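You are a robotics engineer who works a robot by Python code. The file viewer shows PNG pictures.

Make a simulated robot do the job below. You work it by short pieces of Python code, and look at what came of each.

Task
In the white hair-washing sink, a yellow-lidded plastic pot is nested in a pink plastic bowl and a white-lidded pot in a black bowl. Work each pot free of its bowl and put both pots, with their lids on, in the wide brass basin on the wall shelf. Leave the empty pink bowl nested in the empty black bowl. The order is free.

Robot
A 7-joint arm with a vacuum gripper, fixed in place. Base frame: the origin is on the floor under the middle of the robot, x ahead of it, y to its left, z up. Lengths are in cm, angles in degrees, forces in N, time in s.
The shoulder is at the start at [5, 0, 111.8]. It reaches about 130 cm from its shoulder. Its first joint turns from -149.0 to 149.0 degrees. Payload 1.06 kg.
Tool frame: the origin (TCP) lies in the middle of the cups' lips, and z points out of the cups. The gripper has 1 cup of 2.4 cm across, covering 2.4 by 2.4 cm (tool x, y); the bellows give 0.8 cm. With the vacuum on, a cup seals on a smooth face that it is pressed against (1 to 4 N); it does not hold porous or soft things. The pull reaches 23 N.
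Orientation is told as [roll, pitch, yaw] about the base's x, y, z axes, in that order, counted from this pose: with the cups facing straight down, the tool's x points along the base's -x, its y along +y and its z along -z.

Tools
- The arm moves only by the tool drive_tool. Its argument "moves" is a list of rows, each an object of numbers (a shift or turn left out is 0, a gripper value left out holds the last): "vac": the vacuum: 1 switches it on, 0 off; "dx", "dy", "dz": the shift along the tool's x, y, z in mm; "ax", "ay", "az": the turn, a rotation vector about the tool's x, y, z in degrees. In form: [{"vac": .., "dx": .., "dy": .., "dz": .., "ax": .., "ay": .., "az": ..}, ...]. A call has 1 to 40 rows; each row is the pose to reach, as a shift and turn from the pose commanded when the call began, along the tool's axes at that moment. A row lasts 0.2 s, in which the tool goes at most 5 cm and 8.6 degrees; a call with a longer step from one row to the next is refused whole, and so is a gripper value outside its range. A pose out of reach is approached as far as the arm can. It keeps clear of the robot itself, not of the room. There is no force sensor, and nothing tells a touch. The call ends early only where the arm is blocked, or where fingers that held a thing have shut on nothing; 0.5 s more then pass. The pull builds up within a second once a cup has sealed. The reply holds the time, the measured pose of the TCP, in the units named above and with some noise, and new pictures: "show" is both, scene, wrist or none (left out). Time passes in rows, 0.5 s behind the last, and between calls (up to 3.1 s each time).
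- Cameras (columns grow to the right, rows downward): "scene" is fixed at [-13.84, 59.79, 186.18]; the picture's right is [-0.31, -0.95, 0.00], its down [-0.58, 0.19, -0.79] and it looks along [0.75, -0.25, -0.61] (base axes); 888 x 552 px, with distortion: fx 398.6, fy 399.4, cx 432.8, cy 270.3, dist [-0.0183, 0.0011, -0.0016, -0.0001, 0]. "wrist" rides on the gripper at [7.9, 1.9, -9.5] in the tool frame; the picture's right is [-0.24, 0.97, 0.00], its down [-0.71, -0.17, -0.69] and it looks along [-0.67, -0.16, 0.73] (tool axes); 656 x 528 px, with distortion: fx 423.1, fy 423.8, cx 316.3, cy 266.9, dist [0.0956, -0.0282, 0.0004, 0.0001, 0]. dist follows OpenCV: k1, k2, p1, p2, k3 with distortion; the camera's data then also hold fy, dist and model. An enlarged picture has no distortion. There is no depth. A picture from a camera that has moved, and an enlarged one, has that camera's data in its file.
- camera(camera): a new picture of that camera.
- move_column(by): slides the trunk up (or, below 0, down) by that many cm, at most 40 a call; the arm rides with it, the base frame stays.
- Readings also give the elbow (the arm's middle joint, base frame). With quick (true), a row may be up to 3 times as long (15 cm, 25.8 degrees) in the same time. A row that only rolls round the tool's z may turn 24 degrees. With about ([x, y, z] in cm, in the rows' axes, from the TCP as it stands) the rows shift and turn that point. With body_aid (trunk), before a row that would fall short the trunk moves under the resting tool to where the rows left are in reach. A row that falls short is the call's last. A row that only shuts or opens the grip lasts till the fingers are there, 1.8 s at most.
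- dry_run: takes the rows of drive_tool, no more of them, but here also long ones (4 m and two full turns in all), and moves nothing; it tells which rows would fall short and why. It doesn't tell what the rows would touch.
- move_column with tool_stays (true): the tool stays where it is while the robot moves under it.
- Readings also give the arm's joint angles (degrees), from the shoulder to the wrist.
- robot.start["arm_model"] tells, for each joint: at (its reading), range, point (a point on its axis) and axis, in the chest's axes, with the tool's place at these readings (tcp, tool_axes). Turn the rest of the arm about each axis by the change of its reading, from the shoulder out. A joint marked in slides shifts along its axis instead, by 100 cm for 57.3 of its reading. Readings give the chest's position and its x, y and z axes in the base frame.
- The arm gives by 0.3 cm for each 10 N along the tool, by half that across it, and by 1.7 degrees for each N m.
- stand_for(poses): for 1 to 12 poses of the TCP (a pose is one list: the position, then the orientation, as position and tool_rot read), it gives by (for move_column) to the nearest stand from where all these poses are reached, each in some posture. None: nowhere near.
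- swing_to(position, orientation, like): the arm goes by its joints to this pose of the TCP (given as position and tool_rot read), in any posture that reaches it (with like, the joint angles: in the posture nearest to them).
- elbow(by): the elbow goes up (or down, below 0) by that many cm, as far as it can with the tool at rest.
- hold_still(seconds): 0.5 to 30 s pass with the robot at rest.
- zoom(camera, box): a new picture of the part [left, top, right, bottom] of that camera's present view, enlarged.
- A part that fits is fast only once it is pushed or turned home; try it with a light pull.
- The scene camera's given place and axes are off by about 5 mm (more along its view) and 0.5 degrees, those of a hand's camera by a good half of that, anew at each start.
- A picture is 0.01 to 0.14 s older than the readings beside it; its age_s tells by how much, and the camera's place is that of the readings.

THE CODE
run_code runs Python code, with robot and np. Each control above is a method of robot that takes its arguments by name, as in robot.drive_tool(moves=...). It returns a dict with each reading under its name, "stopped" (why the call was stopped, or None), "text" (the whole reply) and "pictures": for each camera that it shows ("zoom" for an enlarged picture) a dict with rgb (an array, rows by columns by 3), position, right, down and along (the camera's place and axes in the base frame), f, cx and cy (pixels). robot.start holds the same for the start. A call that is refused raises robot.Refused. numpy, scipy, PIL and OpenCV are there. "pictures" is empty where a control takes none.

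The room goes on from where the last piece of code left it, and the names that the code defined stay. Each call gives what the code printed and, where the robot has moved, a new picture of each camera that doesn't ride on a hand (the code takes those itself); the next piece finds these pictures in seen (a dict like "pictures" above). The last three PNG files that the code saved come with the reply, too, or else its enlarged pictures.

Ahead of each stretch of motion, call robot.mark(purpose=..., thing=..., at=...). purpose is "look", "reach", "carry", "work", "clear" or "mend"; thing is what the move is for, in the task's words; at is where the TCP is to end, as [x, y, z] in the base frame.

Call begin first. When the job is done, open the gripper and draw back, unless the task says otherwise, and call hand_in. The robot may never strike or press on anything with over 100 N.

Request:
begin()

```text
The code runs in /workdir/runs/start0.
time: 0.0
position: [59.1, -8.13, 113.06]
tool_rot: [0.1, 0.0, 0.0]
joint angles: [8.7, 110.6, 3.0, 3.0, 0.0, -110.6, -8.7]
elbow: [50.14, -6.91, 128.66]
trunk travel left (down, up): [-61.3, 9.7]
chest position: [-0.1, -0.01, 111.77]
chest axes: [[1.0, 0.0, 0.0], [0.0, 1.0, 0.0], [0.0, 0.0, 1.0]]
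at 0 s; pictures: scene
```

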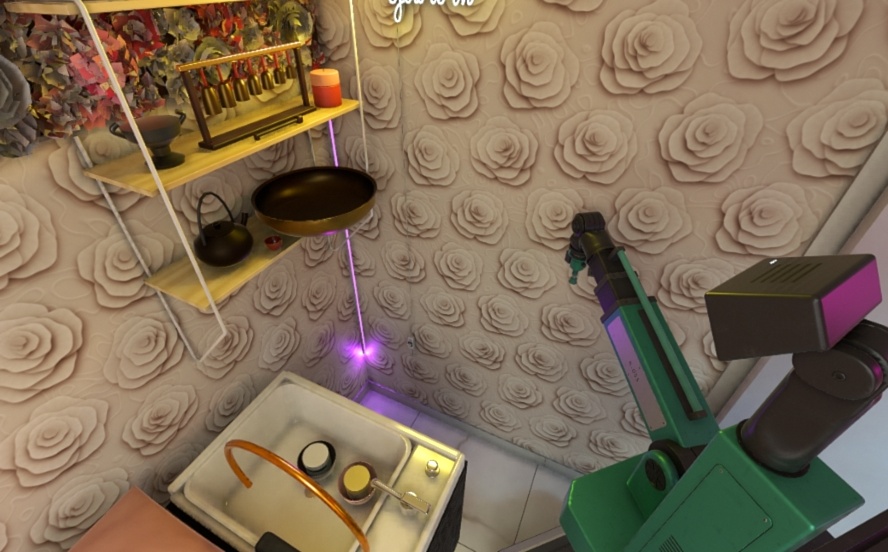

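```python
print(robot.start.keys())
for k,v in robot.start.items():
    if k!='pictures': print(k,v)
p=robot.start['pictures']
for c in p:
    print(c,{k:v for k,v in p[c].items() if k!='rgb'})
r=robot.zoom(camera='scene',box=[270,410,420,530])
r2=robot.zoom(camera='scene',box=[180,130,400,290])
r3=robot.zoom(camera='scene',box=[150,350,480,552])
```

```text
dict_keys(['stopped', 'text', 'time', 'position', 'tool_rot', 'joint angles', 'elbow', 'trunk travel left (down, up)', 'chest position', 'chest axes', 'pictures', 'arm_model'])
stopped None
text time: 0.0
position: [59.1, -8.13, 113.06]
tool_rot: [0.1, 0.0, 0.0]
joint angles: [8.7, 110.6, 3.0, 3.0, 0.0, -110.6, -8.7]
elbow: [50.14, -6.91, 128.66]
trunk travel left (down, up): [-61.3, 9.7]
chest position: [-0.1, -0.01, 111.77]
chest axes: [[1.0, 0.0, 0.0], [0.0, 1.0, 0.0], [0.0, 0.0, 1.0]]
time 0.0
position [59.1, -8.13, 113.06]
tool_rot [0.1, 0.0, 0.0]
joint angles [8.7, 110.6, 3.0, 3.0, 0.0, -110.6, -8.7]
elbow [50.14, -6.91, 128.66]
trunk travel left (down, up) [-61.3, 9.7]
chest position [-0.1, -0.01, 111.77]
chest axes [[1.0, 0.0, 0.0], [0.0, 1.0, 0.0], [0.0, 0.0, 1.0]]
arm_model {'at': [8.73, 110.59, 3.01, 3.01, 0.0, -110.59, -8.71], 'range': [[-147.0, 147.0], [38.0, 138.0], [0.0, 18.0], [0.0, 18.0], [-164.0, 164.0], [-115.0, 115.0], [-172.0, 172.0]], 'point': [[5.0, 0.0, -12.99], [5.0, 0.0, 0.01], [43.18, -5.86, 14.51], [49.89, -6.89, 17.06], [49.89, -6.89, 17.06], [59.14, -8.31, 20.58], [59.14, -8.31, 14.08]], 'axis': [[0.0, 0.0, -1.0], [-0.1517, -0.9884, 0.0], [0.9253, -0.142, 0.3516], [0.9253, -0.142, 0.3516], [0.9253, -0.142, 0.3516], [-0.1517, -0.9884, 0.0], [-0.0001, 0.0, -1.0]], 'slides': [False, False, True, True, False, False, False], 'tcp': [59.14, -8.31, 1.28], 'tool_axes': [[-1.0, 0.0002, 0.0001],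 [0.0002, 1.0, 0.0], [-0.0001, 0.0, -1.0]]}
scene {'position': array([-13.84,  59.79, 186.18]), 'right': array([-0.3138, -0.9495,  0.    ]), 'down': array([-0.5806,  0.1919, -0.7912]), 'along': array([ 0.7513, -0.2483, -0.6115]), 'f': 398.6, 'cx': 432.8, 'cy': 270.3, 'fy': 399.4, 'dist': array([-0.0183,  0.0011, -0.0016, -0.0001,  0.    ]), 'model': 'radial', 'age_s': 0.09}
wrist {'position': array([ 51.28,  -6.5 , 122.48]), 'right': array([2.356e-01, 9.719e-01, 5.000e-04]), 'down': array([ 0.7084, -0.1721,  0.6846]), 'along': array([ 0.6655, -0.161 , -0.7289]), 'f': 423.1, 'cx': 316.3, 'cy': 266.9, 'fy': 423.8, 'dist': array([ 0.0956, -0.0282,  0.0004,  0.0001,  0.    ]), 'model': 'radial', 'age_s': 0.094}
at 0 s; pictures: 002_zoom.png, 003_zoom.png, 004_zoom.png
```

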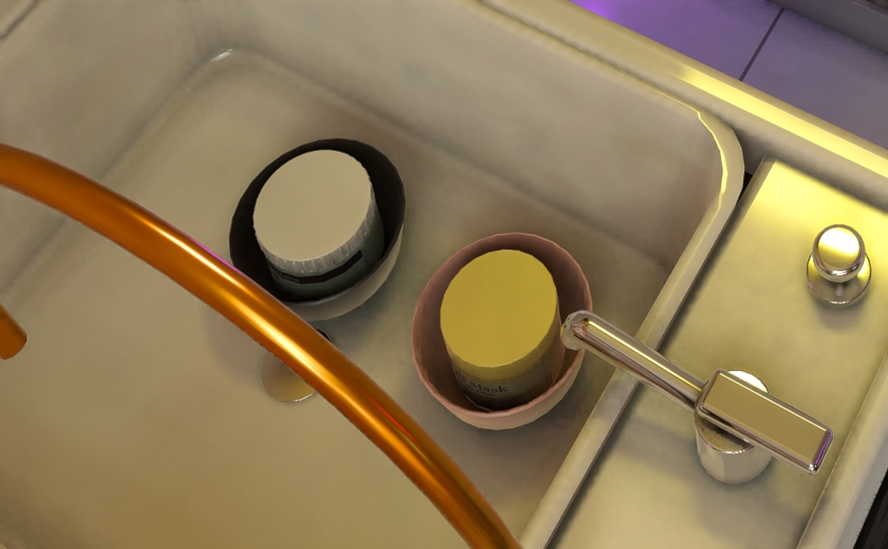

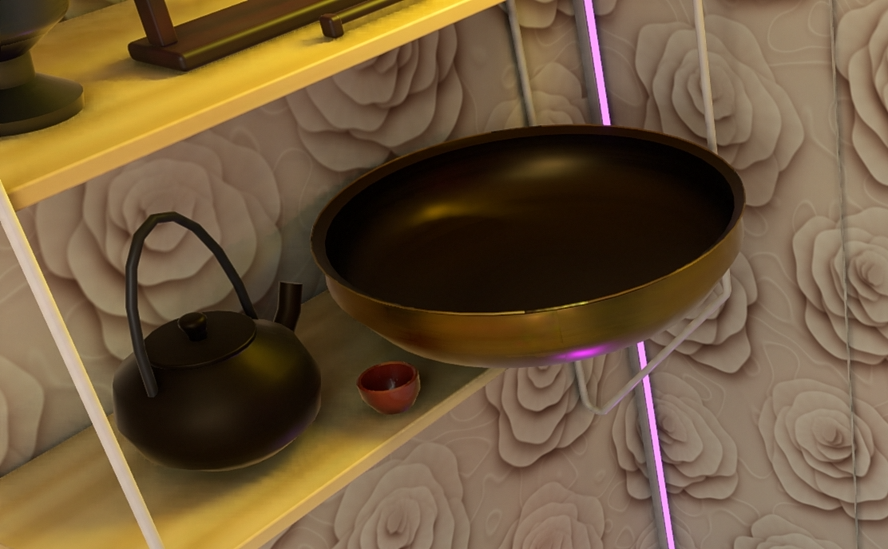

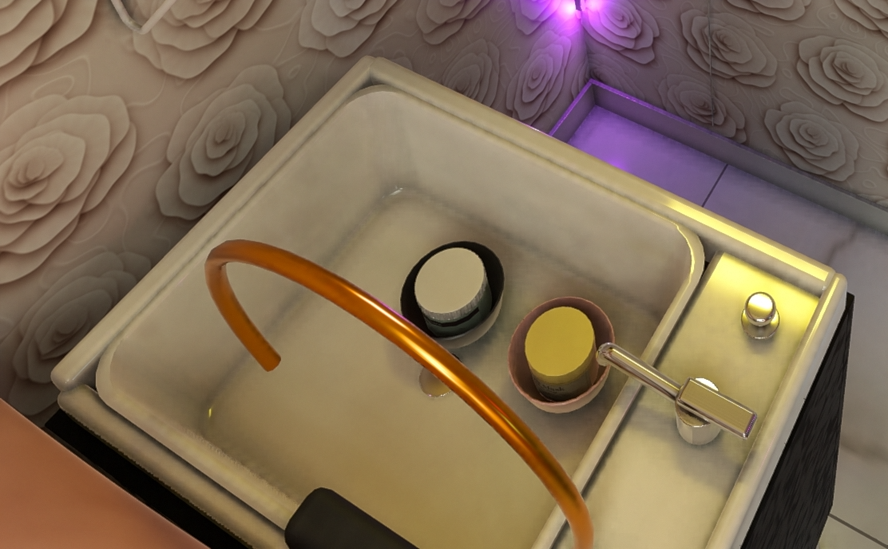

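```python
from PIL import Image
w=robot.camera(camera='wrist')
Image.fromarray(w['pictures']['wrist']['rgb']).save('w0.png')
z=robot.zoom(camera='scene',box=[520,190,680,320])
Image.fromarray(z['pictures']['zoom']['rgb']).save('z0.png')
print({k:v for k,v in z['pictures']['zoom'].items() if k!='rgb'})
Image.fromarray(robot.start['pictures']['scene']['rgb']).resize((1776,1104),Image.LANCZOS).save('s0.png')
```

```text
{'position': array([-13.84,  59.79, 186.18]), 'right': array([-0.3138, -0.9495,  0.    ]), 'down': array([-0.5806,  0.1919, -0.7912]), 'along': array([ 0.7513, -0.2483, -0.6115]), 'f': 1676.2, 'cx': -263.4, 'cy': 338.1, 'age_s': 0.09}
at 0 s; pictures: w0.png, z0.png, s0.png
```

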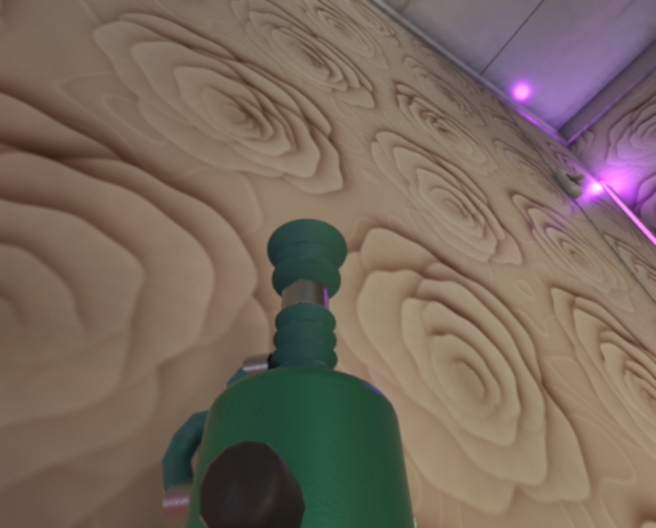

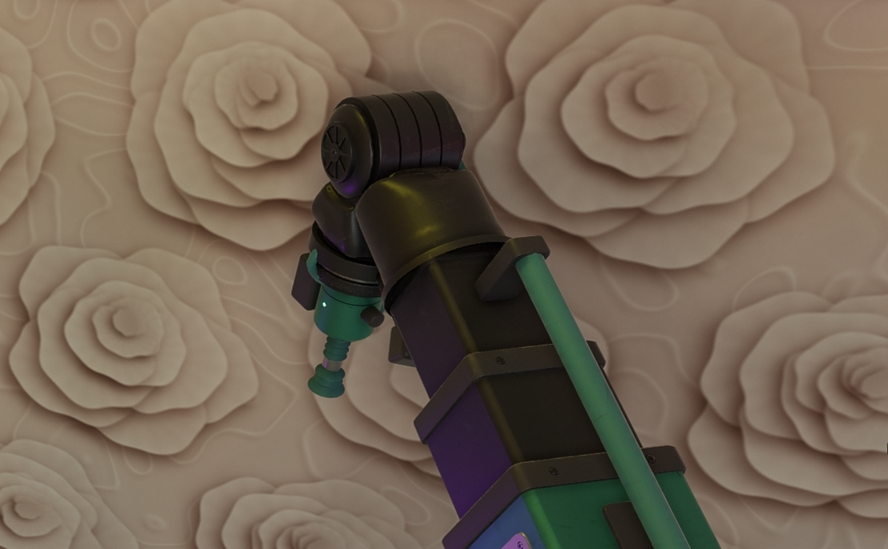

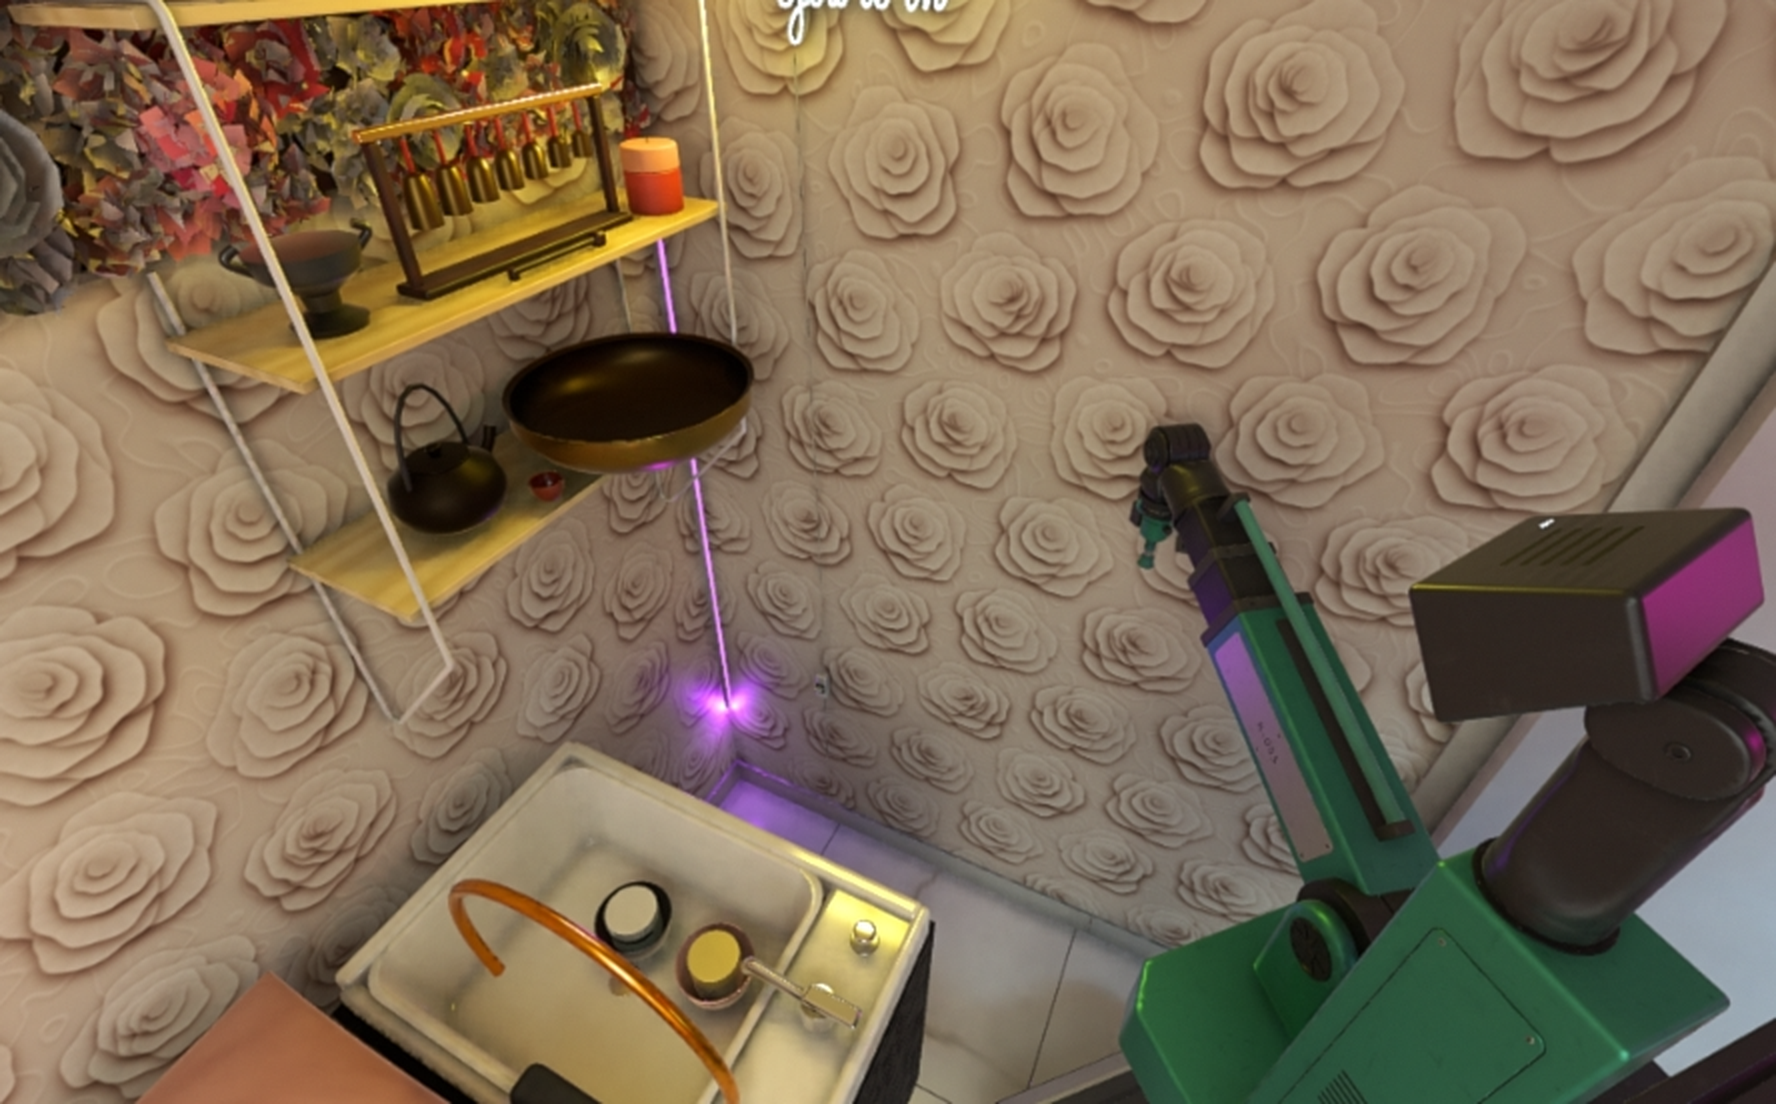

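```python
import cv2
from scipy.spatial.transform import Rotation as Rot
from scipy.optimize import least_squares
np.set_printoptions(precision=2,suppress=True)
def K_of(c): return np.array([[c['f'],0,c['cx']],[0,c.get('fy',c['f']),c['cy']],[0,0,1.]])
def D_of(c): return np.array(c.get('dist',np.zeros(5)),float)
def ray(c,u,v):
    p=cv2.undistortPoints(np.array([[[u,v]]],float),K_of(c),D_of(c))[0,0]
    d=p[0]*np.array(c['right'])+p[1]*np.array(c['down'])+np.array(c['along'])
    return np.array(c['position'],float),d/np.linalg.norm(d)
def at_z(c,u,v,z):
    o,d=ray(c,u,v); return o+d*(z-o[2])/d[2]
def proj(c,P):
    P=np.atleast_2d(np.array(P,float))-np.array(c['position'])
    Q=np.stack([P@c['right'],P@c['down'],P@c['along']],1)
    uv,_=cv2.projectPoints(Q,np.zeros(3),np.zeros(3),K_of(c),D_of(c))
    return uv[:,0]
def tri(obs):
    A=np.zeros((3,3));b=np.zeros(3)
    rs=[ray(*o) for o in obs]
    for o,d in rs:
        M=np.eye(3)-np.outer(d,d);A+=M;b+=M@o
    P=np.linalg.solve(A,b)
    return P,[float(np.linalg.norm(np.cross(P-o,d))) for o,d in rs]
S=robot.start['pictures']['scene']; W0=w['pictures']['wrist']
ZA=r['pictures']['zoom'];ZB=r2['pictures']['zoom'];ZC=r3['pictures']['zoom'];Z0=z['pictures']['zoom']
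print('tcp',proj(Z0,robot.start['position']),proj(W0,robot.start['position']))
print('corner',at_z(S,370,393,0), 'wall pts',at_z(S,470,440,0),at_z(S,545,467,0),at_z(S,358,402,0))
print('light', tri([(S,363,351),(W0,595,187)]), tri([(S,411,342),(W0,570,180)]))
for name,(u,v) in dict(white=(315,457),yellow=(357,478),c1=(285,372),c2=(465,455),c3=(168,490),basin=(314,194),shelfcorner=(207,308),shelfcorner2=(146,283),up1=(152,194),up2=(358,103),up3=(85,173)).items():
    print(name,[at_z(S,u,v,zz) for zz in ((70,80,90,100) if v>350 else (120,130,140,150,160))])
```

```text
tcp [[335.79 373.67]] [[325.   245.29]]
corner [121.49  51.29   0.  ] wall pts [79.06  9.72  0.  ] [ 55.46 -18.48   0.  ] [117.9   58.53   0.  ]
light (array([131.83,  50.7 ,  22.65]), [0.202529623190531, 0.20252962319051657]) (array([106.94,  30.42,  49.39]), [0.2004472302373185, 0.20044723023728422])
white [array([53.56, 74.51, 70.  ]), array([47.76, 73.24, 80.  ]), array([41.96, 71.97, 90.  ]), array([ 36.16,  70.71, 100.  ])]
yellow [array([43.55, 63.66, 70.  ]), array([38.61, 63.32, 80.  ]), array([33.67, 62.99, 90.  ]), array([ 28.73,  62.66, 100.  ])]
c1 [array([88.83, 81.83, 70.  ]), array([80.  , 79.94, 80.  ]), array([71.16, 78.04, 90.  ]), array([ 62.32,  76.14, 100.  ])]
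c2 [array([40.19, 31.79, 70.  ]), array([35.54, 34.2 , 80.  ]), array([30.89, 36.61, 90.  ]), array([ 26.24,  39.02, 100.  ])]
c3 [array([ 56.46, 114.83,  70.  ]), array([ 50.4 , 110.09,  80.  ]), array([ 44.35, 105.35,  90.  ]), array([ 38.3 , 100.61, 100.  ])]
basin [array([123.61,  59.57, 120.  ]), array([102.84,  59.6 , 130.  ]), array([ 82.07,  59.64, 140.  ]), array([ 61.3 ,  59.67, 150.  ]), array([ 40.53,  59.7 , 160.  ])]
shelfcorner [array([ 70.41,  89.77, 120.  ]), array([ 57.68,  85.24, 130.  ]), array([ 44.95,  80.71, 140.  ]), array([ 32.22,  76.18, 150.  ]), array([ 19.49,  71.65, 160.  ])]
shelfcorner2 [array([ 85.81, 106.25, 120.  ]), array([ 70.76,  99.23, 130.  ]), array([ 55.7 ,  92.21, 140.  ]), array([ 40.64,  85.19, 150.  ]), array([ 25.58,  78.17, 160.  ])]
up1 [array([142.46, 115.89, 120.  ]), array([118.85, 107.41, 130.  ]), array([ 95.23,  98.94, 140.  ]), array([ 71.61,  90.46, 150.  ]), array([ 47.99,  81.98, 160.  ])]
up2 [array([235.67,  24.23, 120.  ]), array([197.97,  29.6 , 130.  ]), array([160.27,  34.97, 140.  ]), array([122.57,  40.35, 150.  ]), array([ 84.86,  45.72, 160.  ])]
up3 [array([172.01, 146.17, 120.  ]), array([143.93, 133.11, 130.  ]), array([115.84, 120.06, 140.  ]), array([ 87.76, 107.01, 150.  ]), array([ 59.68,  93.96, 160.  ])]
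at 0 s; pictures: none, as the robot has not moved
```

```python
ZW=robot.zoom(camera='scene',box=[285,430,385,510])['pictures']['zoom']
ZS=robot.zoom(camera='scene',box=[60,80,400,380])['pictures']['zoom']
ZT=robot.zoom(camera='scene',box=[240,90,400,270])['pictures']['zoom']
for n,c in dict(ZW=ZW,ZS=ZS,ZT=ZT).items():
    print(n,c['rgb'].shape,c['f'],c['cx'],c['cy'])
    im=(255*(c['rgb']/255.)**0.7).astype(np.uint8)
    Image.fromarray(im).resize((im.shape[1]*2,im.shape[0]*2),Image.LANCZOS).save(n+'.png')
```

```text
ZW (549, 888, 3) 2672.0 1105.7 -1074.2
ZS (549, 888, 3) 718.9 815.7 347.2
ZT (549, 888, 3) 1212.4 788.9 549.9
at 0 s; pictures: ZW.png, ZS.png, ZT.png
```

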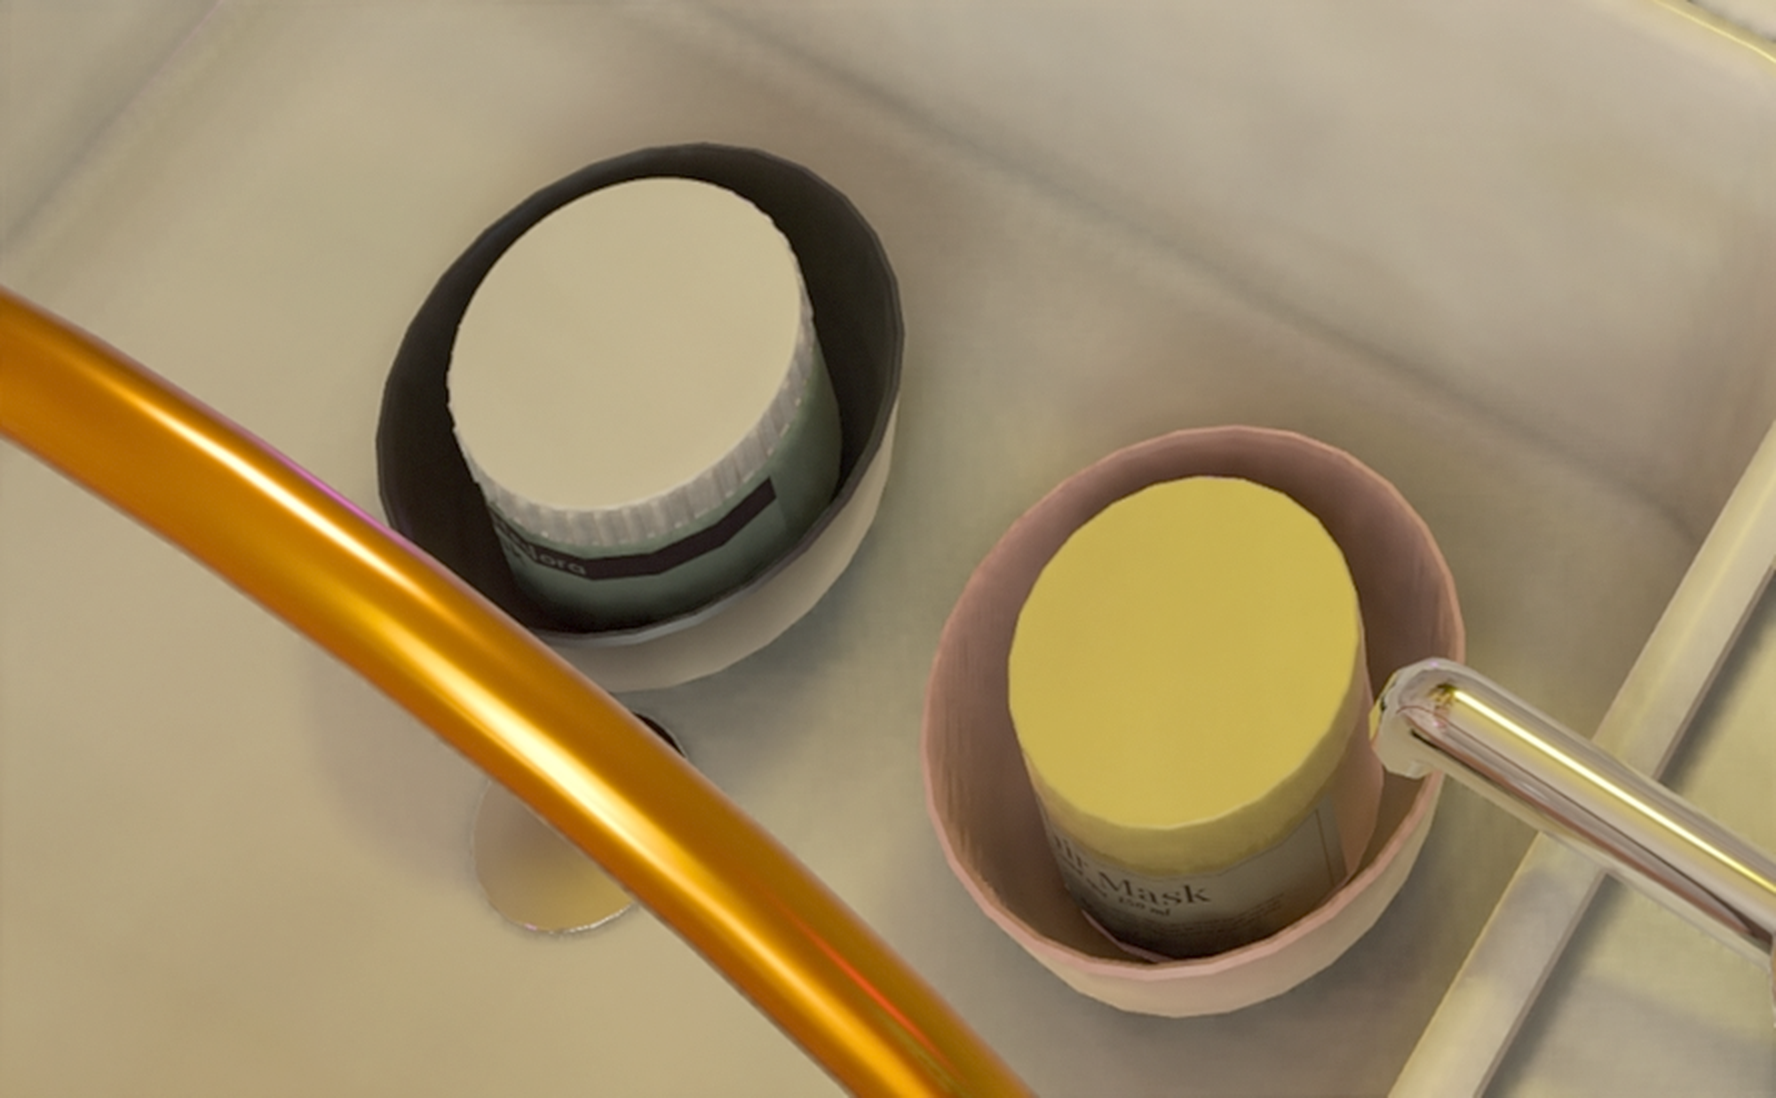

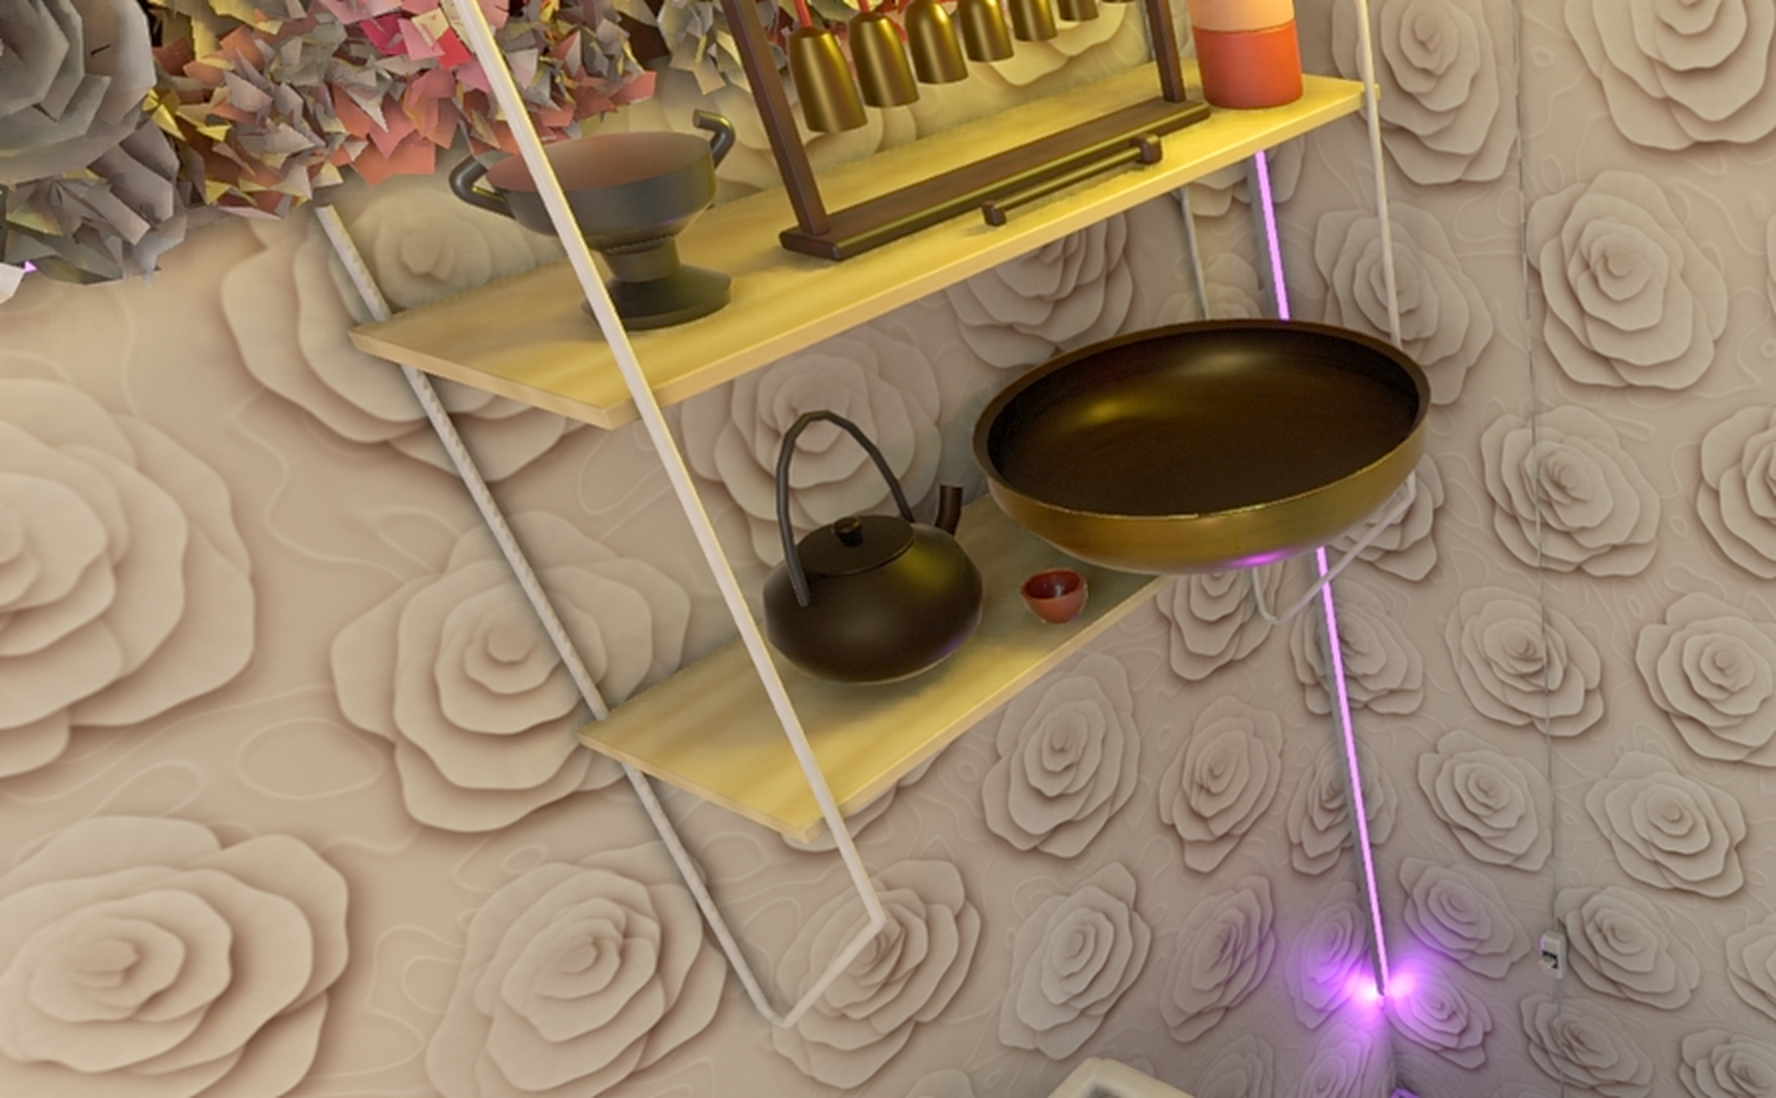

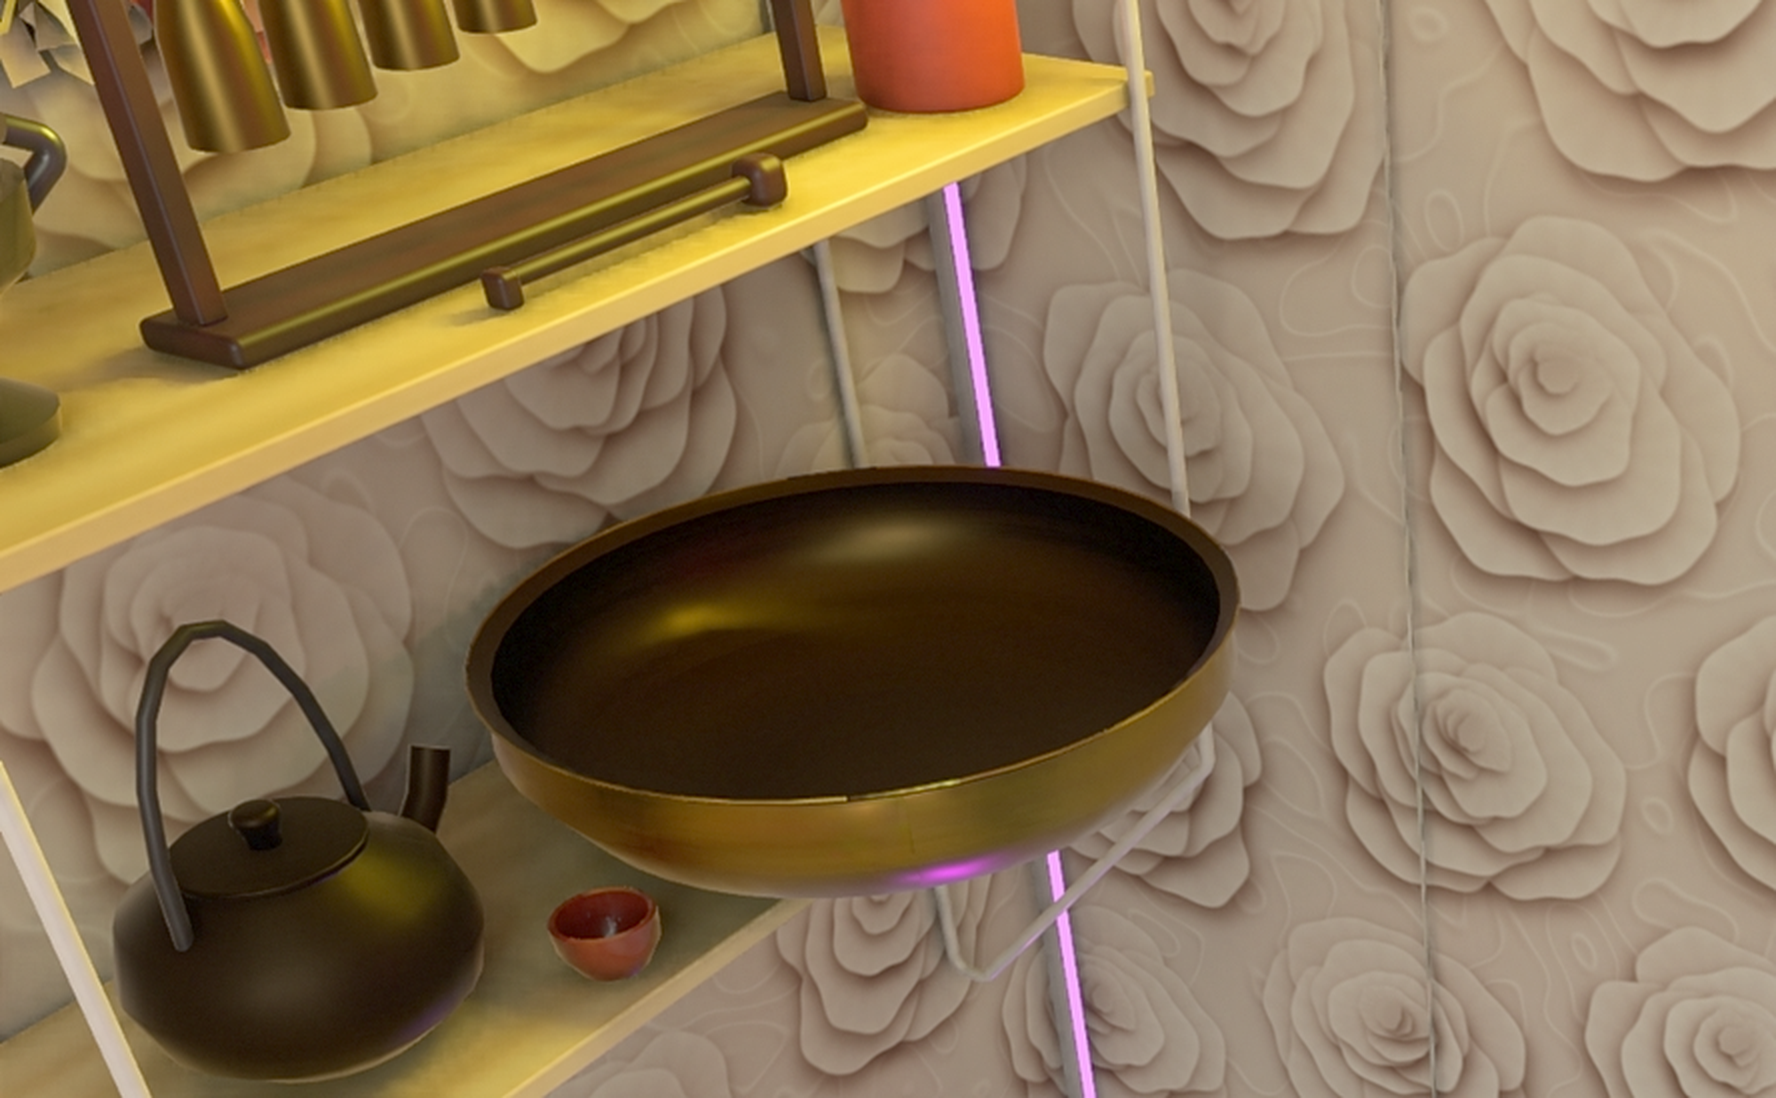

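```python
from scipy.interpolate import PchipInterpolator, CubicSpline
R0=np.diag([-1.,1,-1])
def R_of(rpy): return Rot.from_euler('xyz',rpy,degrees=True).as_matrix()@R0
def rpy_of(R): return Rot.from_matrix(R@R0.T).as_euler('xyz',degrees=True)
AM=robot.start['arm_model']
def fk(q,chest):
    T=np.eye(4);pts=[]
    for i in range(7):
        ax=np.array(AM['axis'][i]);p=np.array(AM['point'][i]);d=q[i]-AM['at'][i]
        M=np.eye(4)
        if AM['slides'][i]: M[:3,3]=ax*d*100/57.3
        else:
            Rr=Rot.from_rotvec(ax/np.linalg.norm(ax)*np.radians(d)).as_matrix();M[:3,:3]=Rr;M[:3,3]=p-Rr@p
        T=T@M; pts.append(T[:3,:3]@p+T[:3,3]+chest)
    return T[:3,:3]@AM['tcp']+T[:3,3]+chest, T[:3,:3]@np.array(AM['tool_axes']).T, pts
cmd={'p':np.array([59.07,-8.25,113.05]),'R':R_of([0,0,0])}
def plan(wps,v=4.0,wv=7.5,ramp=3,rad=0):
    # wps: list of (pos, R). polyline with rounded corners, trapezoid speed
    P=[cmd['p']]+[np.array(p,float) for p,_ in wps]
    RV=[np.zeros(3)]+[Rot.from_matrix(cmd['R'].T@R).as_rotvec(degrees=True) for _,R in wps]
    X=np.hstack([P,RV]); pts=[X[0]]
    rads=rad if hasattr(rad,'__len__') else [rad]*(len(X)-2)
    for i in range(1,len(X)-1):
        l0=np.linalg.norm(X[i,:3]-X[i-1,:3]);l1=np.linalg.norm(X[i+1,:3]-X[i,:3]);rr=rads[i-1]
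        A=X[i]+(X[i-1]-X[i])*min(0.5,rr/max(l0,1e-6));B=X[i]+(X[i+1]-X[i])*min(0.5,rr/max(l1,1e-6))
        for t in np.linspace(0,1,15): pts.append((1-t)**2*A+2*t*(1-t)*X[i]+t*t*B)
    pts.append(X[-1]);pts=np.array(pts)
    d=np.diff(pts,axis=0)
    s=np.r_[0,np.cumsum(np.maximum(np.linalg.norm(d[:,:3],axis=1)/v,np.linalg.norm(d[:,3:],axis=1)/wv)+1e-9)]
    n=1
    while True:
        k=np.arange(n);wt=np.minimum(1,np.minimum((k+.7)/ramp,(n-k-.3)/ramp))
        if wt.sum()>=s[-1]:break
        n+=1
    ss=np.cumsum(wt)/wt.sum()*s[-1]
    Y=np.stack([np.interp(ss,s,pts[:,j]) for j in range(6)],1)
    rows=[]
    for y in Y:
        t=cmd['R'].T@(y[:3]-cmd['p'])*10
        rows.append(dict(dx=float(t[0]),dy=float(t[1]),dz=float(t[2]),ax=float(y[3]),ay=float(y[4]),az=float(y[5])))
    return rows
log=[]
def run(rows,show='wrist'):
    res=robot.drive_tool(moves=rows,show=show)
    l=rows[-1]
    cmd['p']=cmd['p']+cmd['R']@np.array([l.get('dx',0),l.get('dy',0),l.get('dz',0)])/10
    cmd['R']=cmd['R']@Rot.from_rotvec([l.get('ax',0),l.get('ay',0),l.get('az',0)],degrees=True).as_matrix()
    print(res['text']);print('stopped',res['stopped'],'| cmd',cmd['p'],rpy_of(cmd['R']),'| fk',fk(res['joint angles'],np.array(res['chest position']))[0])
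    log.append(res);return res
def save(c,n,s=2,g=0.8):
    im=(255*(c['rgb']/255.)**g).astype(np.uint8)
    Image.fromarray(im).resize((int(im.shape[1]*s),int(im.shape[0]*s)),Image.LANCZOS).save(n+'.png')
def h(u,v): return ((u+.5)/2-.5,(v+.5)/2-.5)
A1=at_z(ZS,*h(608,411),156);A2=at_z(ZS,*h(1379,84),156);A3=at_z(ZS,*h(349,331),156)
print(A1,A2,A3,np.degrees(np.arctan2(*(A1-A2)[1::-1])),np.degrees(np.arctan2(*(A3-A1)[1::-1])))
print(robot.stand_for(poses=[[53,74,70,0,0,105],[43,63,62,0,0,105],[80,55,140,0,0,90],[80,55,147,0,0,90]])['text'])
rows=plan([([56,28,108],R_of([0,0,105]))])
print(len(rows),robot.dry_run(moves=rows)['text'])
```

```text
[ 58.38  85.64 156.  ] [101.6   41.94 156.  ] [ 72.63 100.18 156.  ] 134.6885765361581 45.56944909253006
by: None
17 every row is in reach
at 0 s; pictures: scene
```

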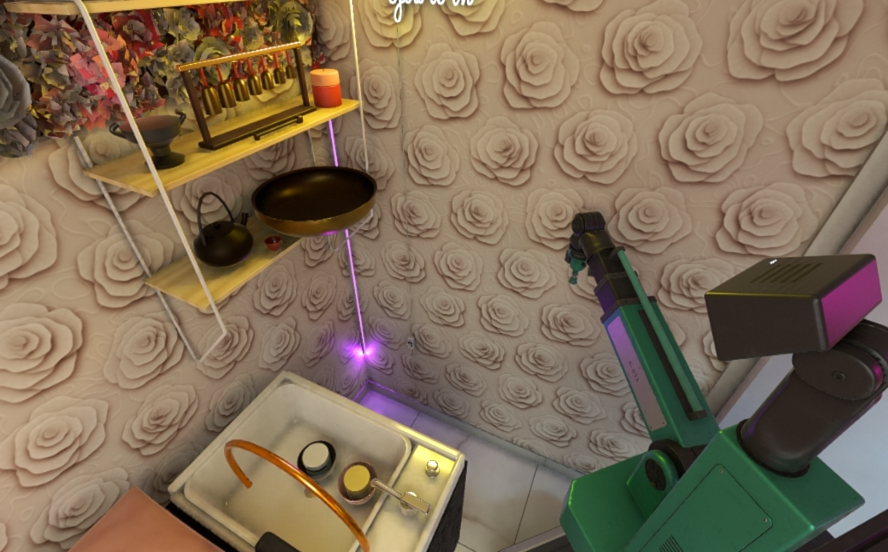

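```python
robot.mark(purpose='reach',thing='white-lidded pot',at=[53,74,71])
res=robot.move_column(by=9.5);print(res['text'])
cmd['p']=cmd['p']+[0,0,res['chest position'][2]-111.77]
res=run(plan([([56,28,116],R_of([0,0,105]))]))
W1=robot.camera(camera='wrist')['pictures']['wrist'];save(W1,'W1')
```

```text
time: 1.6
position: [59.15, -8.31, 122.49]
tool_rot: [0.1, 0.0, 0.0]
joint angles: [8.7, 110.5, 3.0, 3.0, 0.0, -110.5, -8.7]
elbow: [49.83, -6.91, 138.39]
trunk travel left (down, up): [-70.8, 0.2]
chest position: [-0.08, 0.0, 121.31]
chest axes: [[1.0, 0.0, 0.0001], [0.0, 1.0, -0.0001], [-0.0001, 0.0001, 1.0]]
time: 5.5
position: [56.15, 27.97, 115.73]
tool_rot: [0.0, 0.0, 104.9]
joint angles: [-28.7, 103.3, 3.4, 3.4, 0.0, -103.2, -76.3]
elbow: [47.82, 23.45, 132.75]
joints allow a turn about the tool's z of: [240.0, -90.0]
trunk travel left (down, up): [-70.8, 0.2]
chest position: [-0.07, 0.0, 121.31]
chest axes: [[1.0, 0.0, 0.0], [0.0, 1.0, -0.0001], [0.0, 0.0001, 1.0]]
stopped None | cmd [ 56.  28. 116.] [  0.   0. 105.] | fk [ 56.06  28.   115.79]
at 5 s; pictures: scene, W1.png
```

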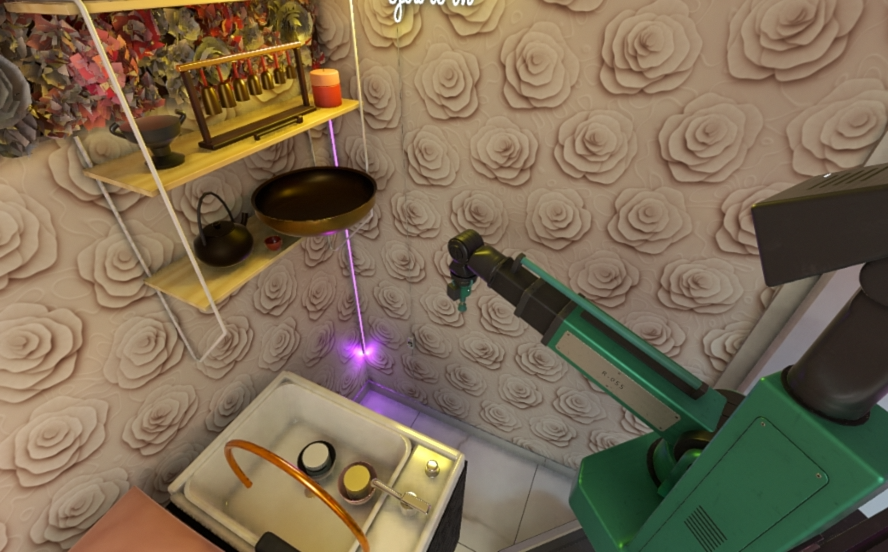

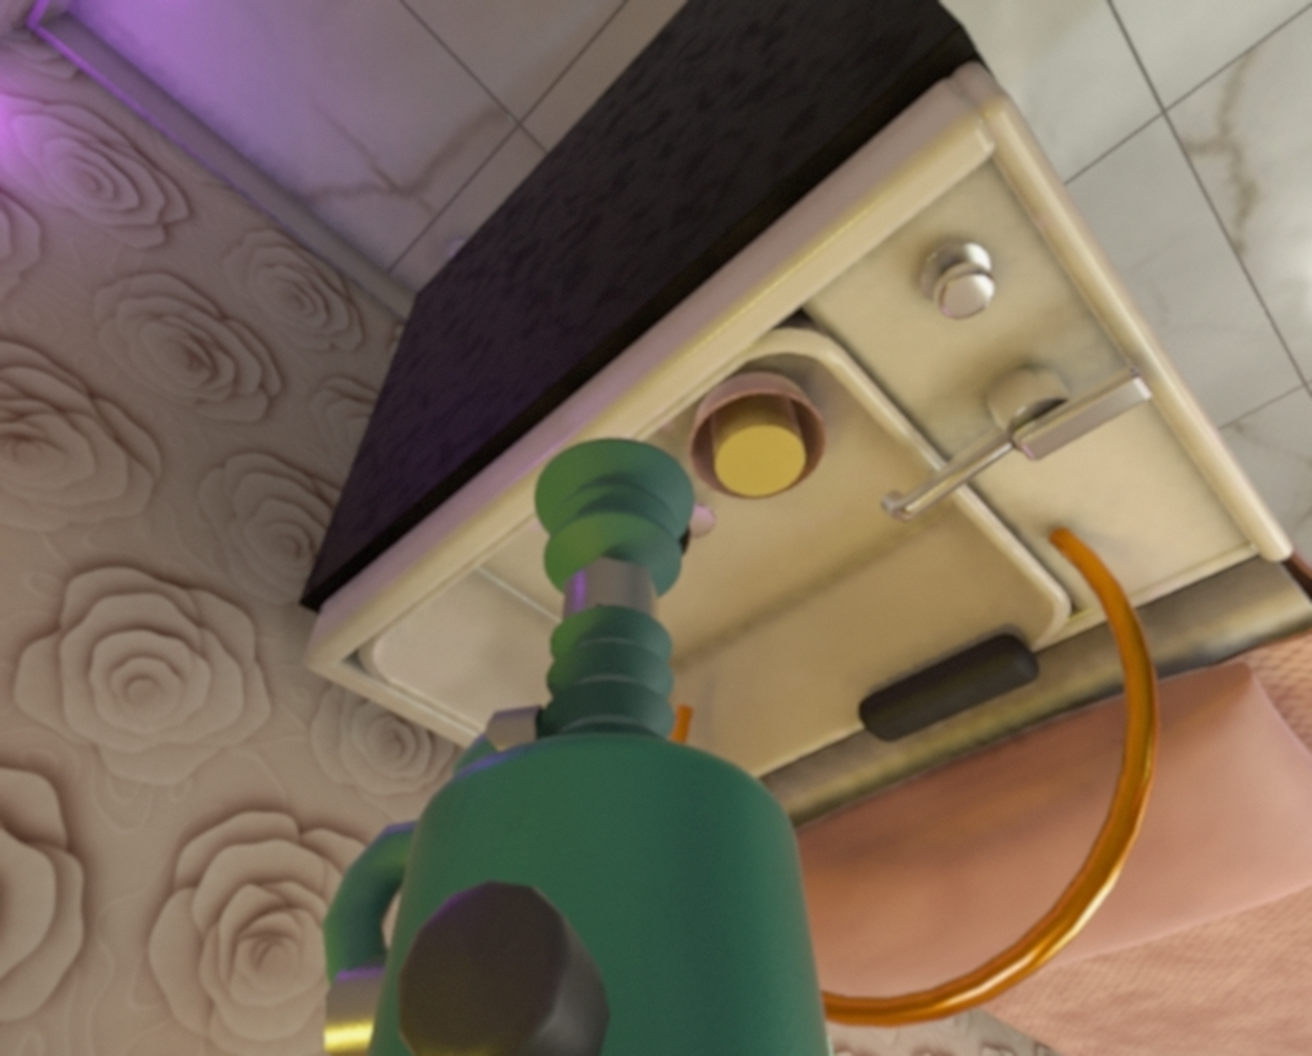

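```python
ea=np.array([1,1,0])/2**.5;eb=np.array([-1,1,0])/2**.5;ez=np.array([0,0,1.])
def ab(P): P=np.array(P); return np.stack([P@ea,P@eb,P@ez],-1)
def xy(a,b,z): return a*ea+b*eb+z*ez
M={'yellow':[(ZW,*h(1185,652)),(W1,*h(759,459))],
'knob':[(ZA,838,247),(W1,*h(967,293))],
'lever end R':[(ZA,832,433),(W1,*h(1136,372))],
'lever end L':[(ZA,815,471),(W1,*h(1151,397))],
'spout':[(ZA,580,322),(W1,*h(897,510))],
'sink c far':[(ZC,368,58),(W1,*h(306,662))],
'sink c near':[(ZC,843,277),(W1,*h(980,72))],
'arc end':[(ZC,272,367),(W1,*h(685,708))],
'gap':[(ZA,750,175),(W1,*h(803,312))],
'floor corner':[(ZC,592,81),(W1,*h(31,23))],
'drain':[(ZW,*h(560,850)),(W1,*h(700,520))],
}
for k,o in M.items():
    P,e=tri(o);print(k,P,ab(P),np.round(e,2))
def at_plane(c,u,v,n,val):
    o,d=ray(c,u,v);return o+d*(val-o@n)/(d@n)
barc=ab(tri(M['arc end'])[0])[1]
for uv in [(272,367),(215,270),(240,250),(330,285),(420,345),(520,440),(580,520)]:
    print(ab(at_plane(ZC,*uv,eb,barc)))
for uv in [(1058,537),(1140,680),(1110,860),(1000,980),(860,1012)]:
    print('w',ab(at_plane(W1,*h(*uv),eb,barc)))
Z1=robot.zoom(camera='scene',box=[420,220,560,330])['pictures']['zoom'];save(Z1,'Z1')
print(proj(Z1,[56.1,28,115.77])*2)
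```

```text
yellow [44.48 63.87 68.51] [76.61 13.71 68.51] [0.15 0.15]
knob [36.3  43.42 79.01] [56.37  5.04 79.01] [0. 0.]
lever end R [25.86 47.28 81.03] [51.72 15.14 81.03] [0.07 0.07]
lever end L [24.33 48.81 81.22] [51.72 17.31 81.22] [0.15 0.15]
spout [36.56 59.2  80.  ] [67.71 16.01 80.  ] [0.19 0.19]
sink c far [83.55 80.87 77.02] [116.26  -1.89  77.02] [0.5 0.5]
sink c near [37.98 33.24 75.37] [50.36 -3.35 75.37] [0.21 0.21]
arc end [48.92 92.21 73.56] [99.79 30.61 73.56] [0.4 0.4]
gap [44.53 46.83 74.9 ] [64.6   1.63 74.9 ] [0.13 0.13]
floor corner [128.97  50.73   2.16] [127.06 -55.32   2.16] [0.64 0.64]
drain [48.08 77.89 61.06] [89.07 21.08 61.06] [0.04 0.04]
[99.71 30.61 72.93]
[98.97 30.61 93.05]
[ 91.86  30.61 102.37]
[ 80.41  30.61 106.64]
[ 71.89  30.61 105.22]
[64.02 30.61 97.46]
[59.87 30.61 86.67]
w [61.73 30.61 76.13]
w [61.53 30.61 89.92]
w [ 67.77  30.61 100.04]
w [ 76.52  30.61 104.72]
w [ 86.49  30.61 104.41]
[[631.7  847.24]]
at 5 s; pictures: Z1.png
```

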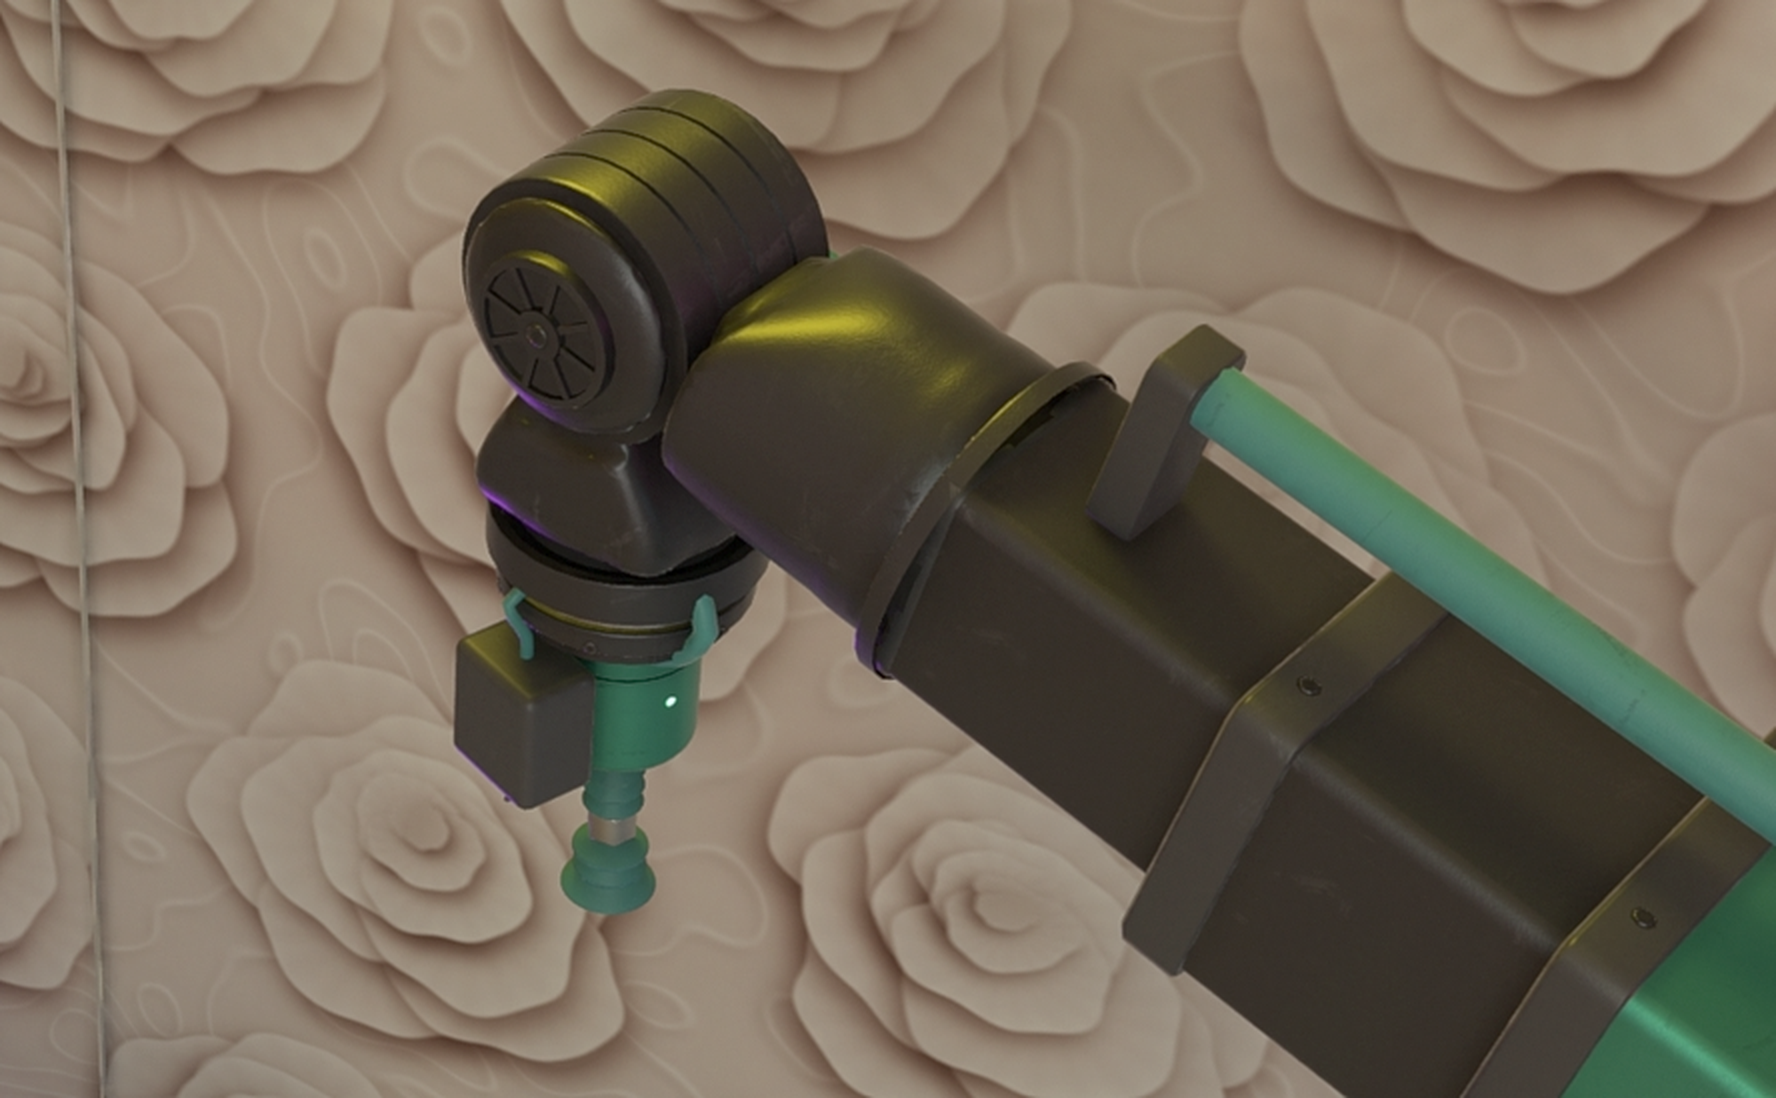

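```python
pw=at_z(ZW,*h(625,344),68.5);print(pw)
robot.mark(purpose='reach',thing='white-lidded pot',at=[float(pw[0]),float(pw[1]),68.5])
rows=plan([([55,68,91],R_of([0,0,105])),([pw[0]+.5,pw[1]-.5,77.5],R_of([0,0,105]))],rad=10)
print(len(rows),robot.dry_run(moves=rows)['text'])
res=run(rows)
w2=robot.camera(camera='wrist');W2=w2['pictures']['wrist'];save(W2,'W2')
Z2=robot.zoom(camera='scene',box=[265,410,385,510])['pictures']['zoom'];save(Z2,'Z2')
print(proj(Z2,res['position'])*2)
```

```text
[55.03 74.57 68.5 ]
18 every row is in reach
time: 9.7
position: [55.69, 73.92, 77.35]
tool_rot: [0.0, 0.0, 104.9]
joint angles: [-55.6, 74.6, 12.9, 12.9, 0.0, -74.6, -49.3]
elbow: [49.99, 66.24, 99.46]
joints allow a turn about the tool's z of: [220.0, -120.0]
trunk travel left (down, up): [-70.8, 0.2]
chest position: [-0.07, 0.01, 121.31]
chest axes: [[1.0, 0.0, 0.0], [0.0, 1.0, -0.0001], [0.0, 0.0001, 1.0]]
stopped None | cmd [55.53 74.07 77.5 ] [  0.   0. 105.] | fk [55.59 74.01 77.31]
[[748.19 295.27]]
at 10 s; pictures: scene, W2.png, Z2.png
```

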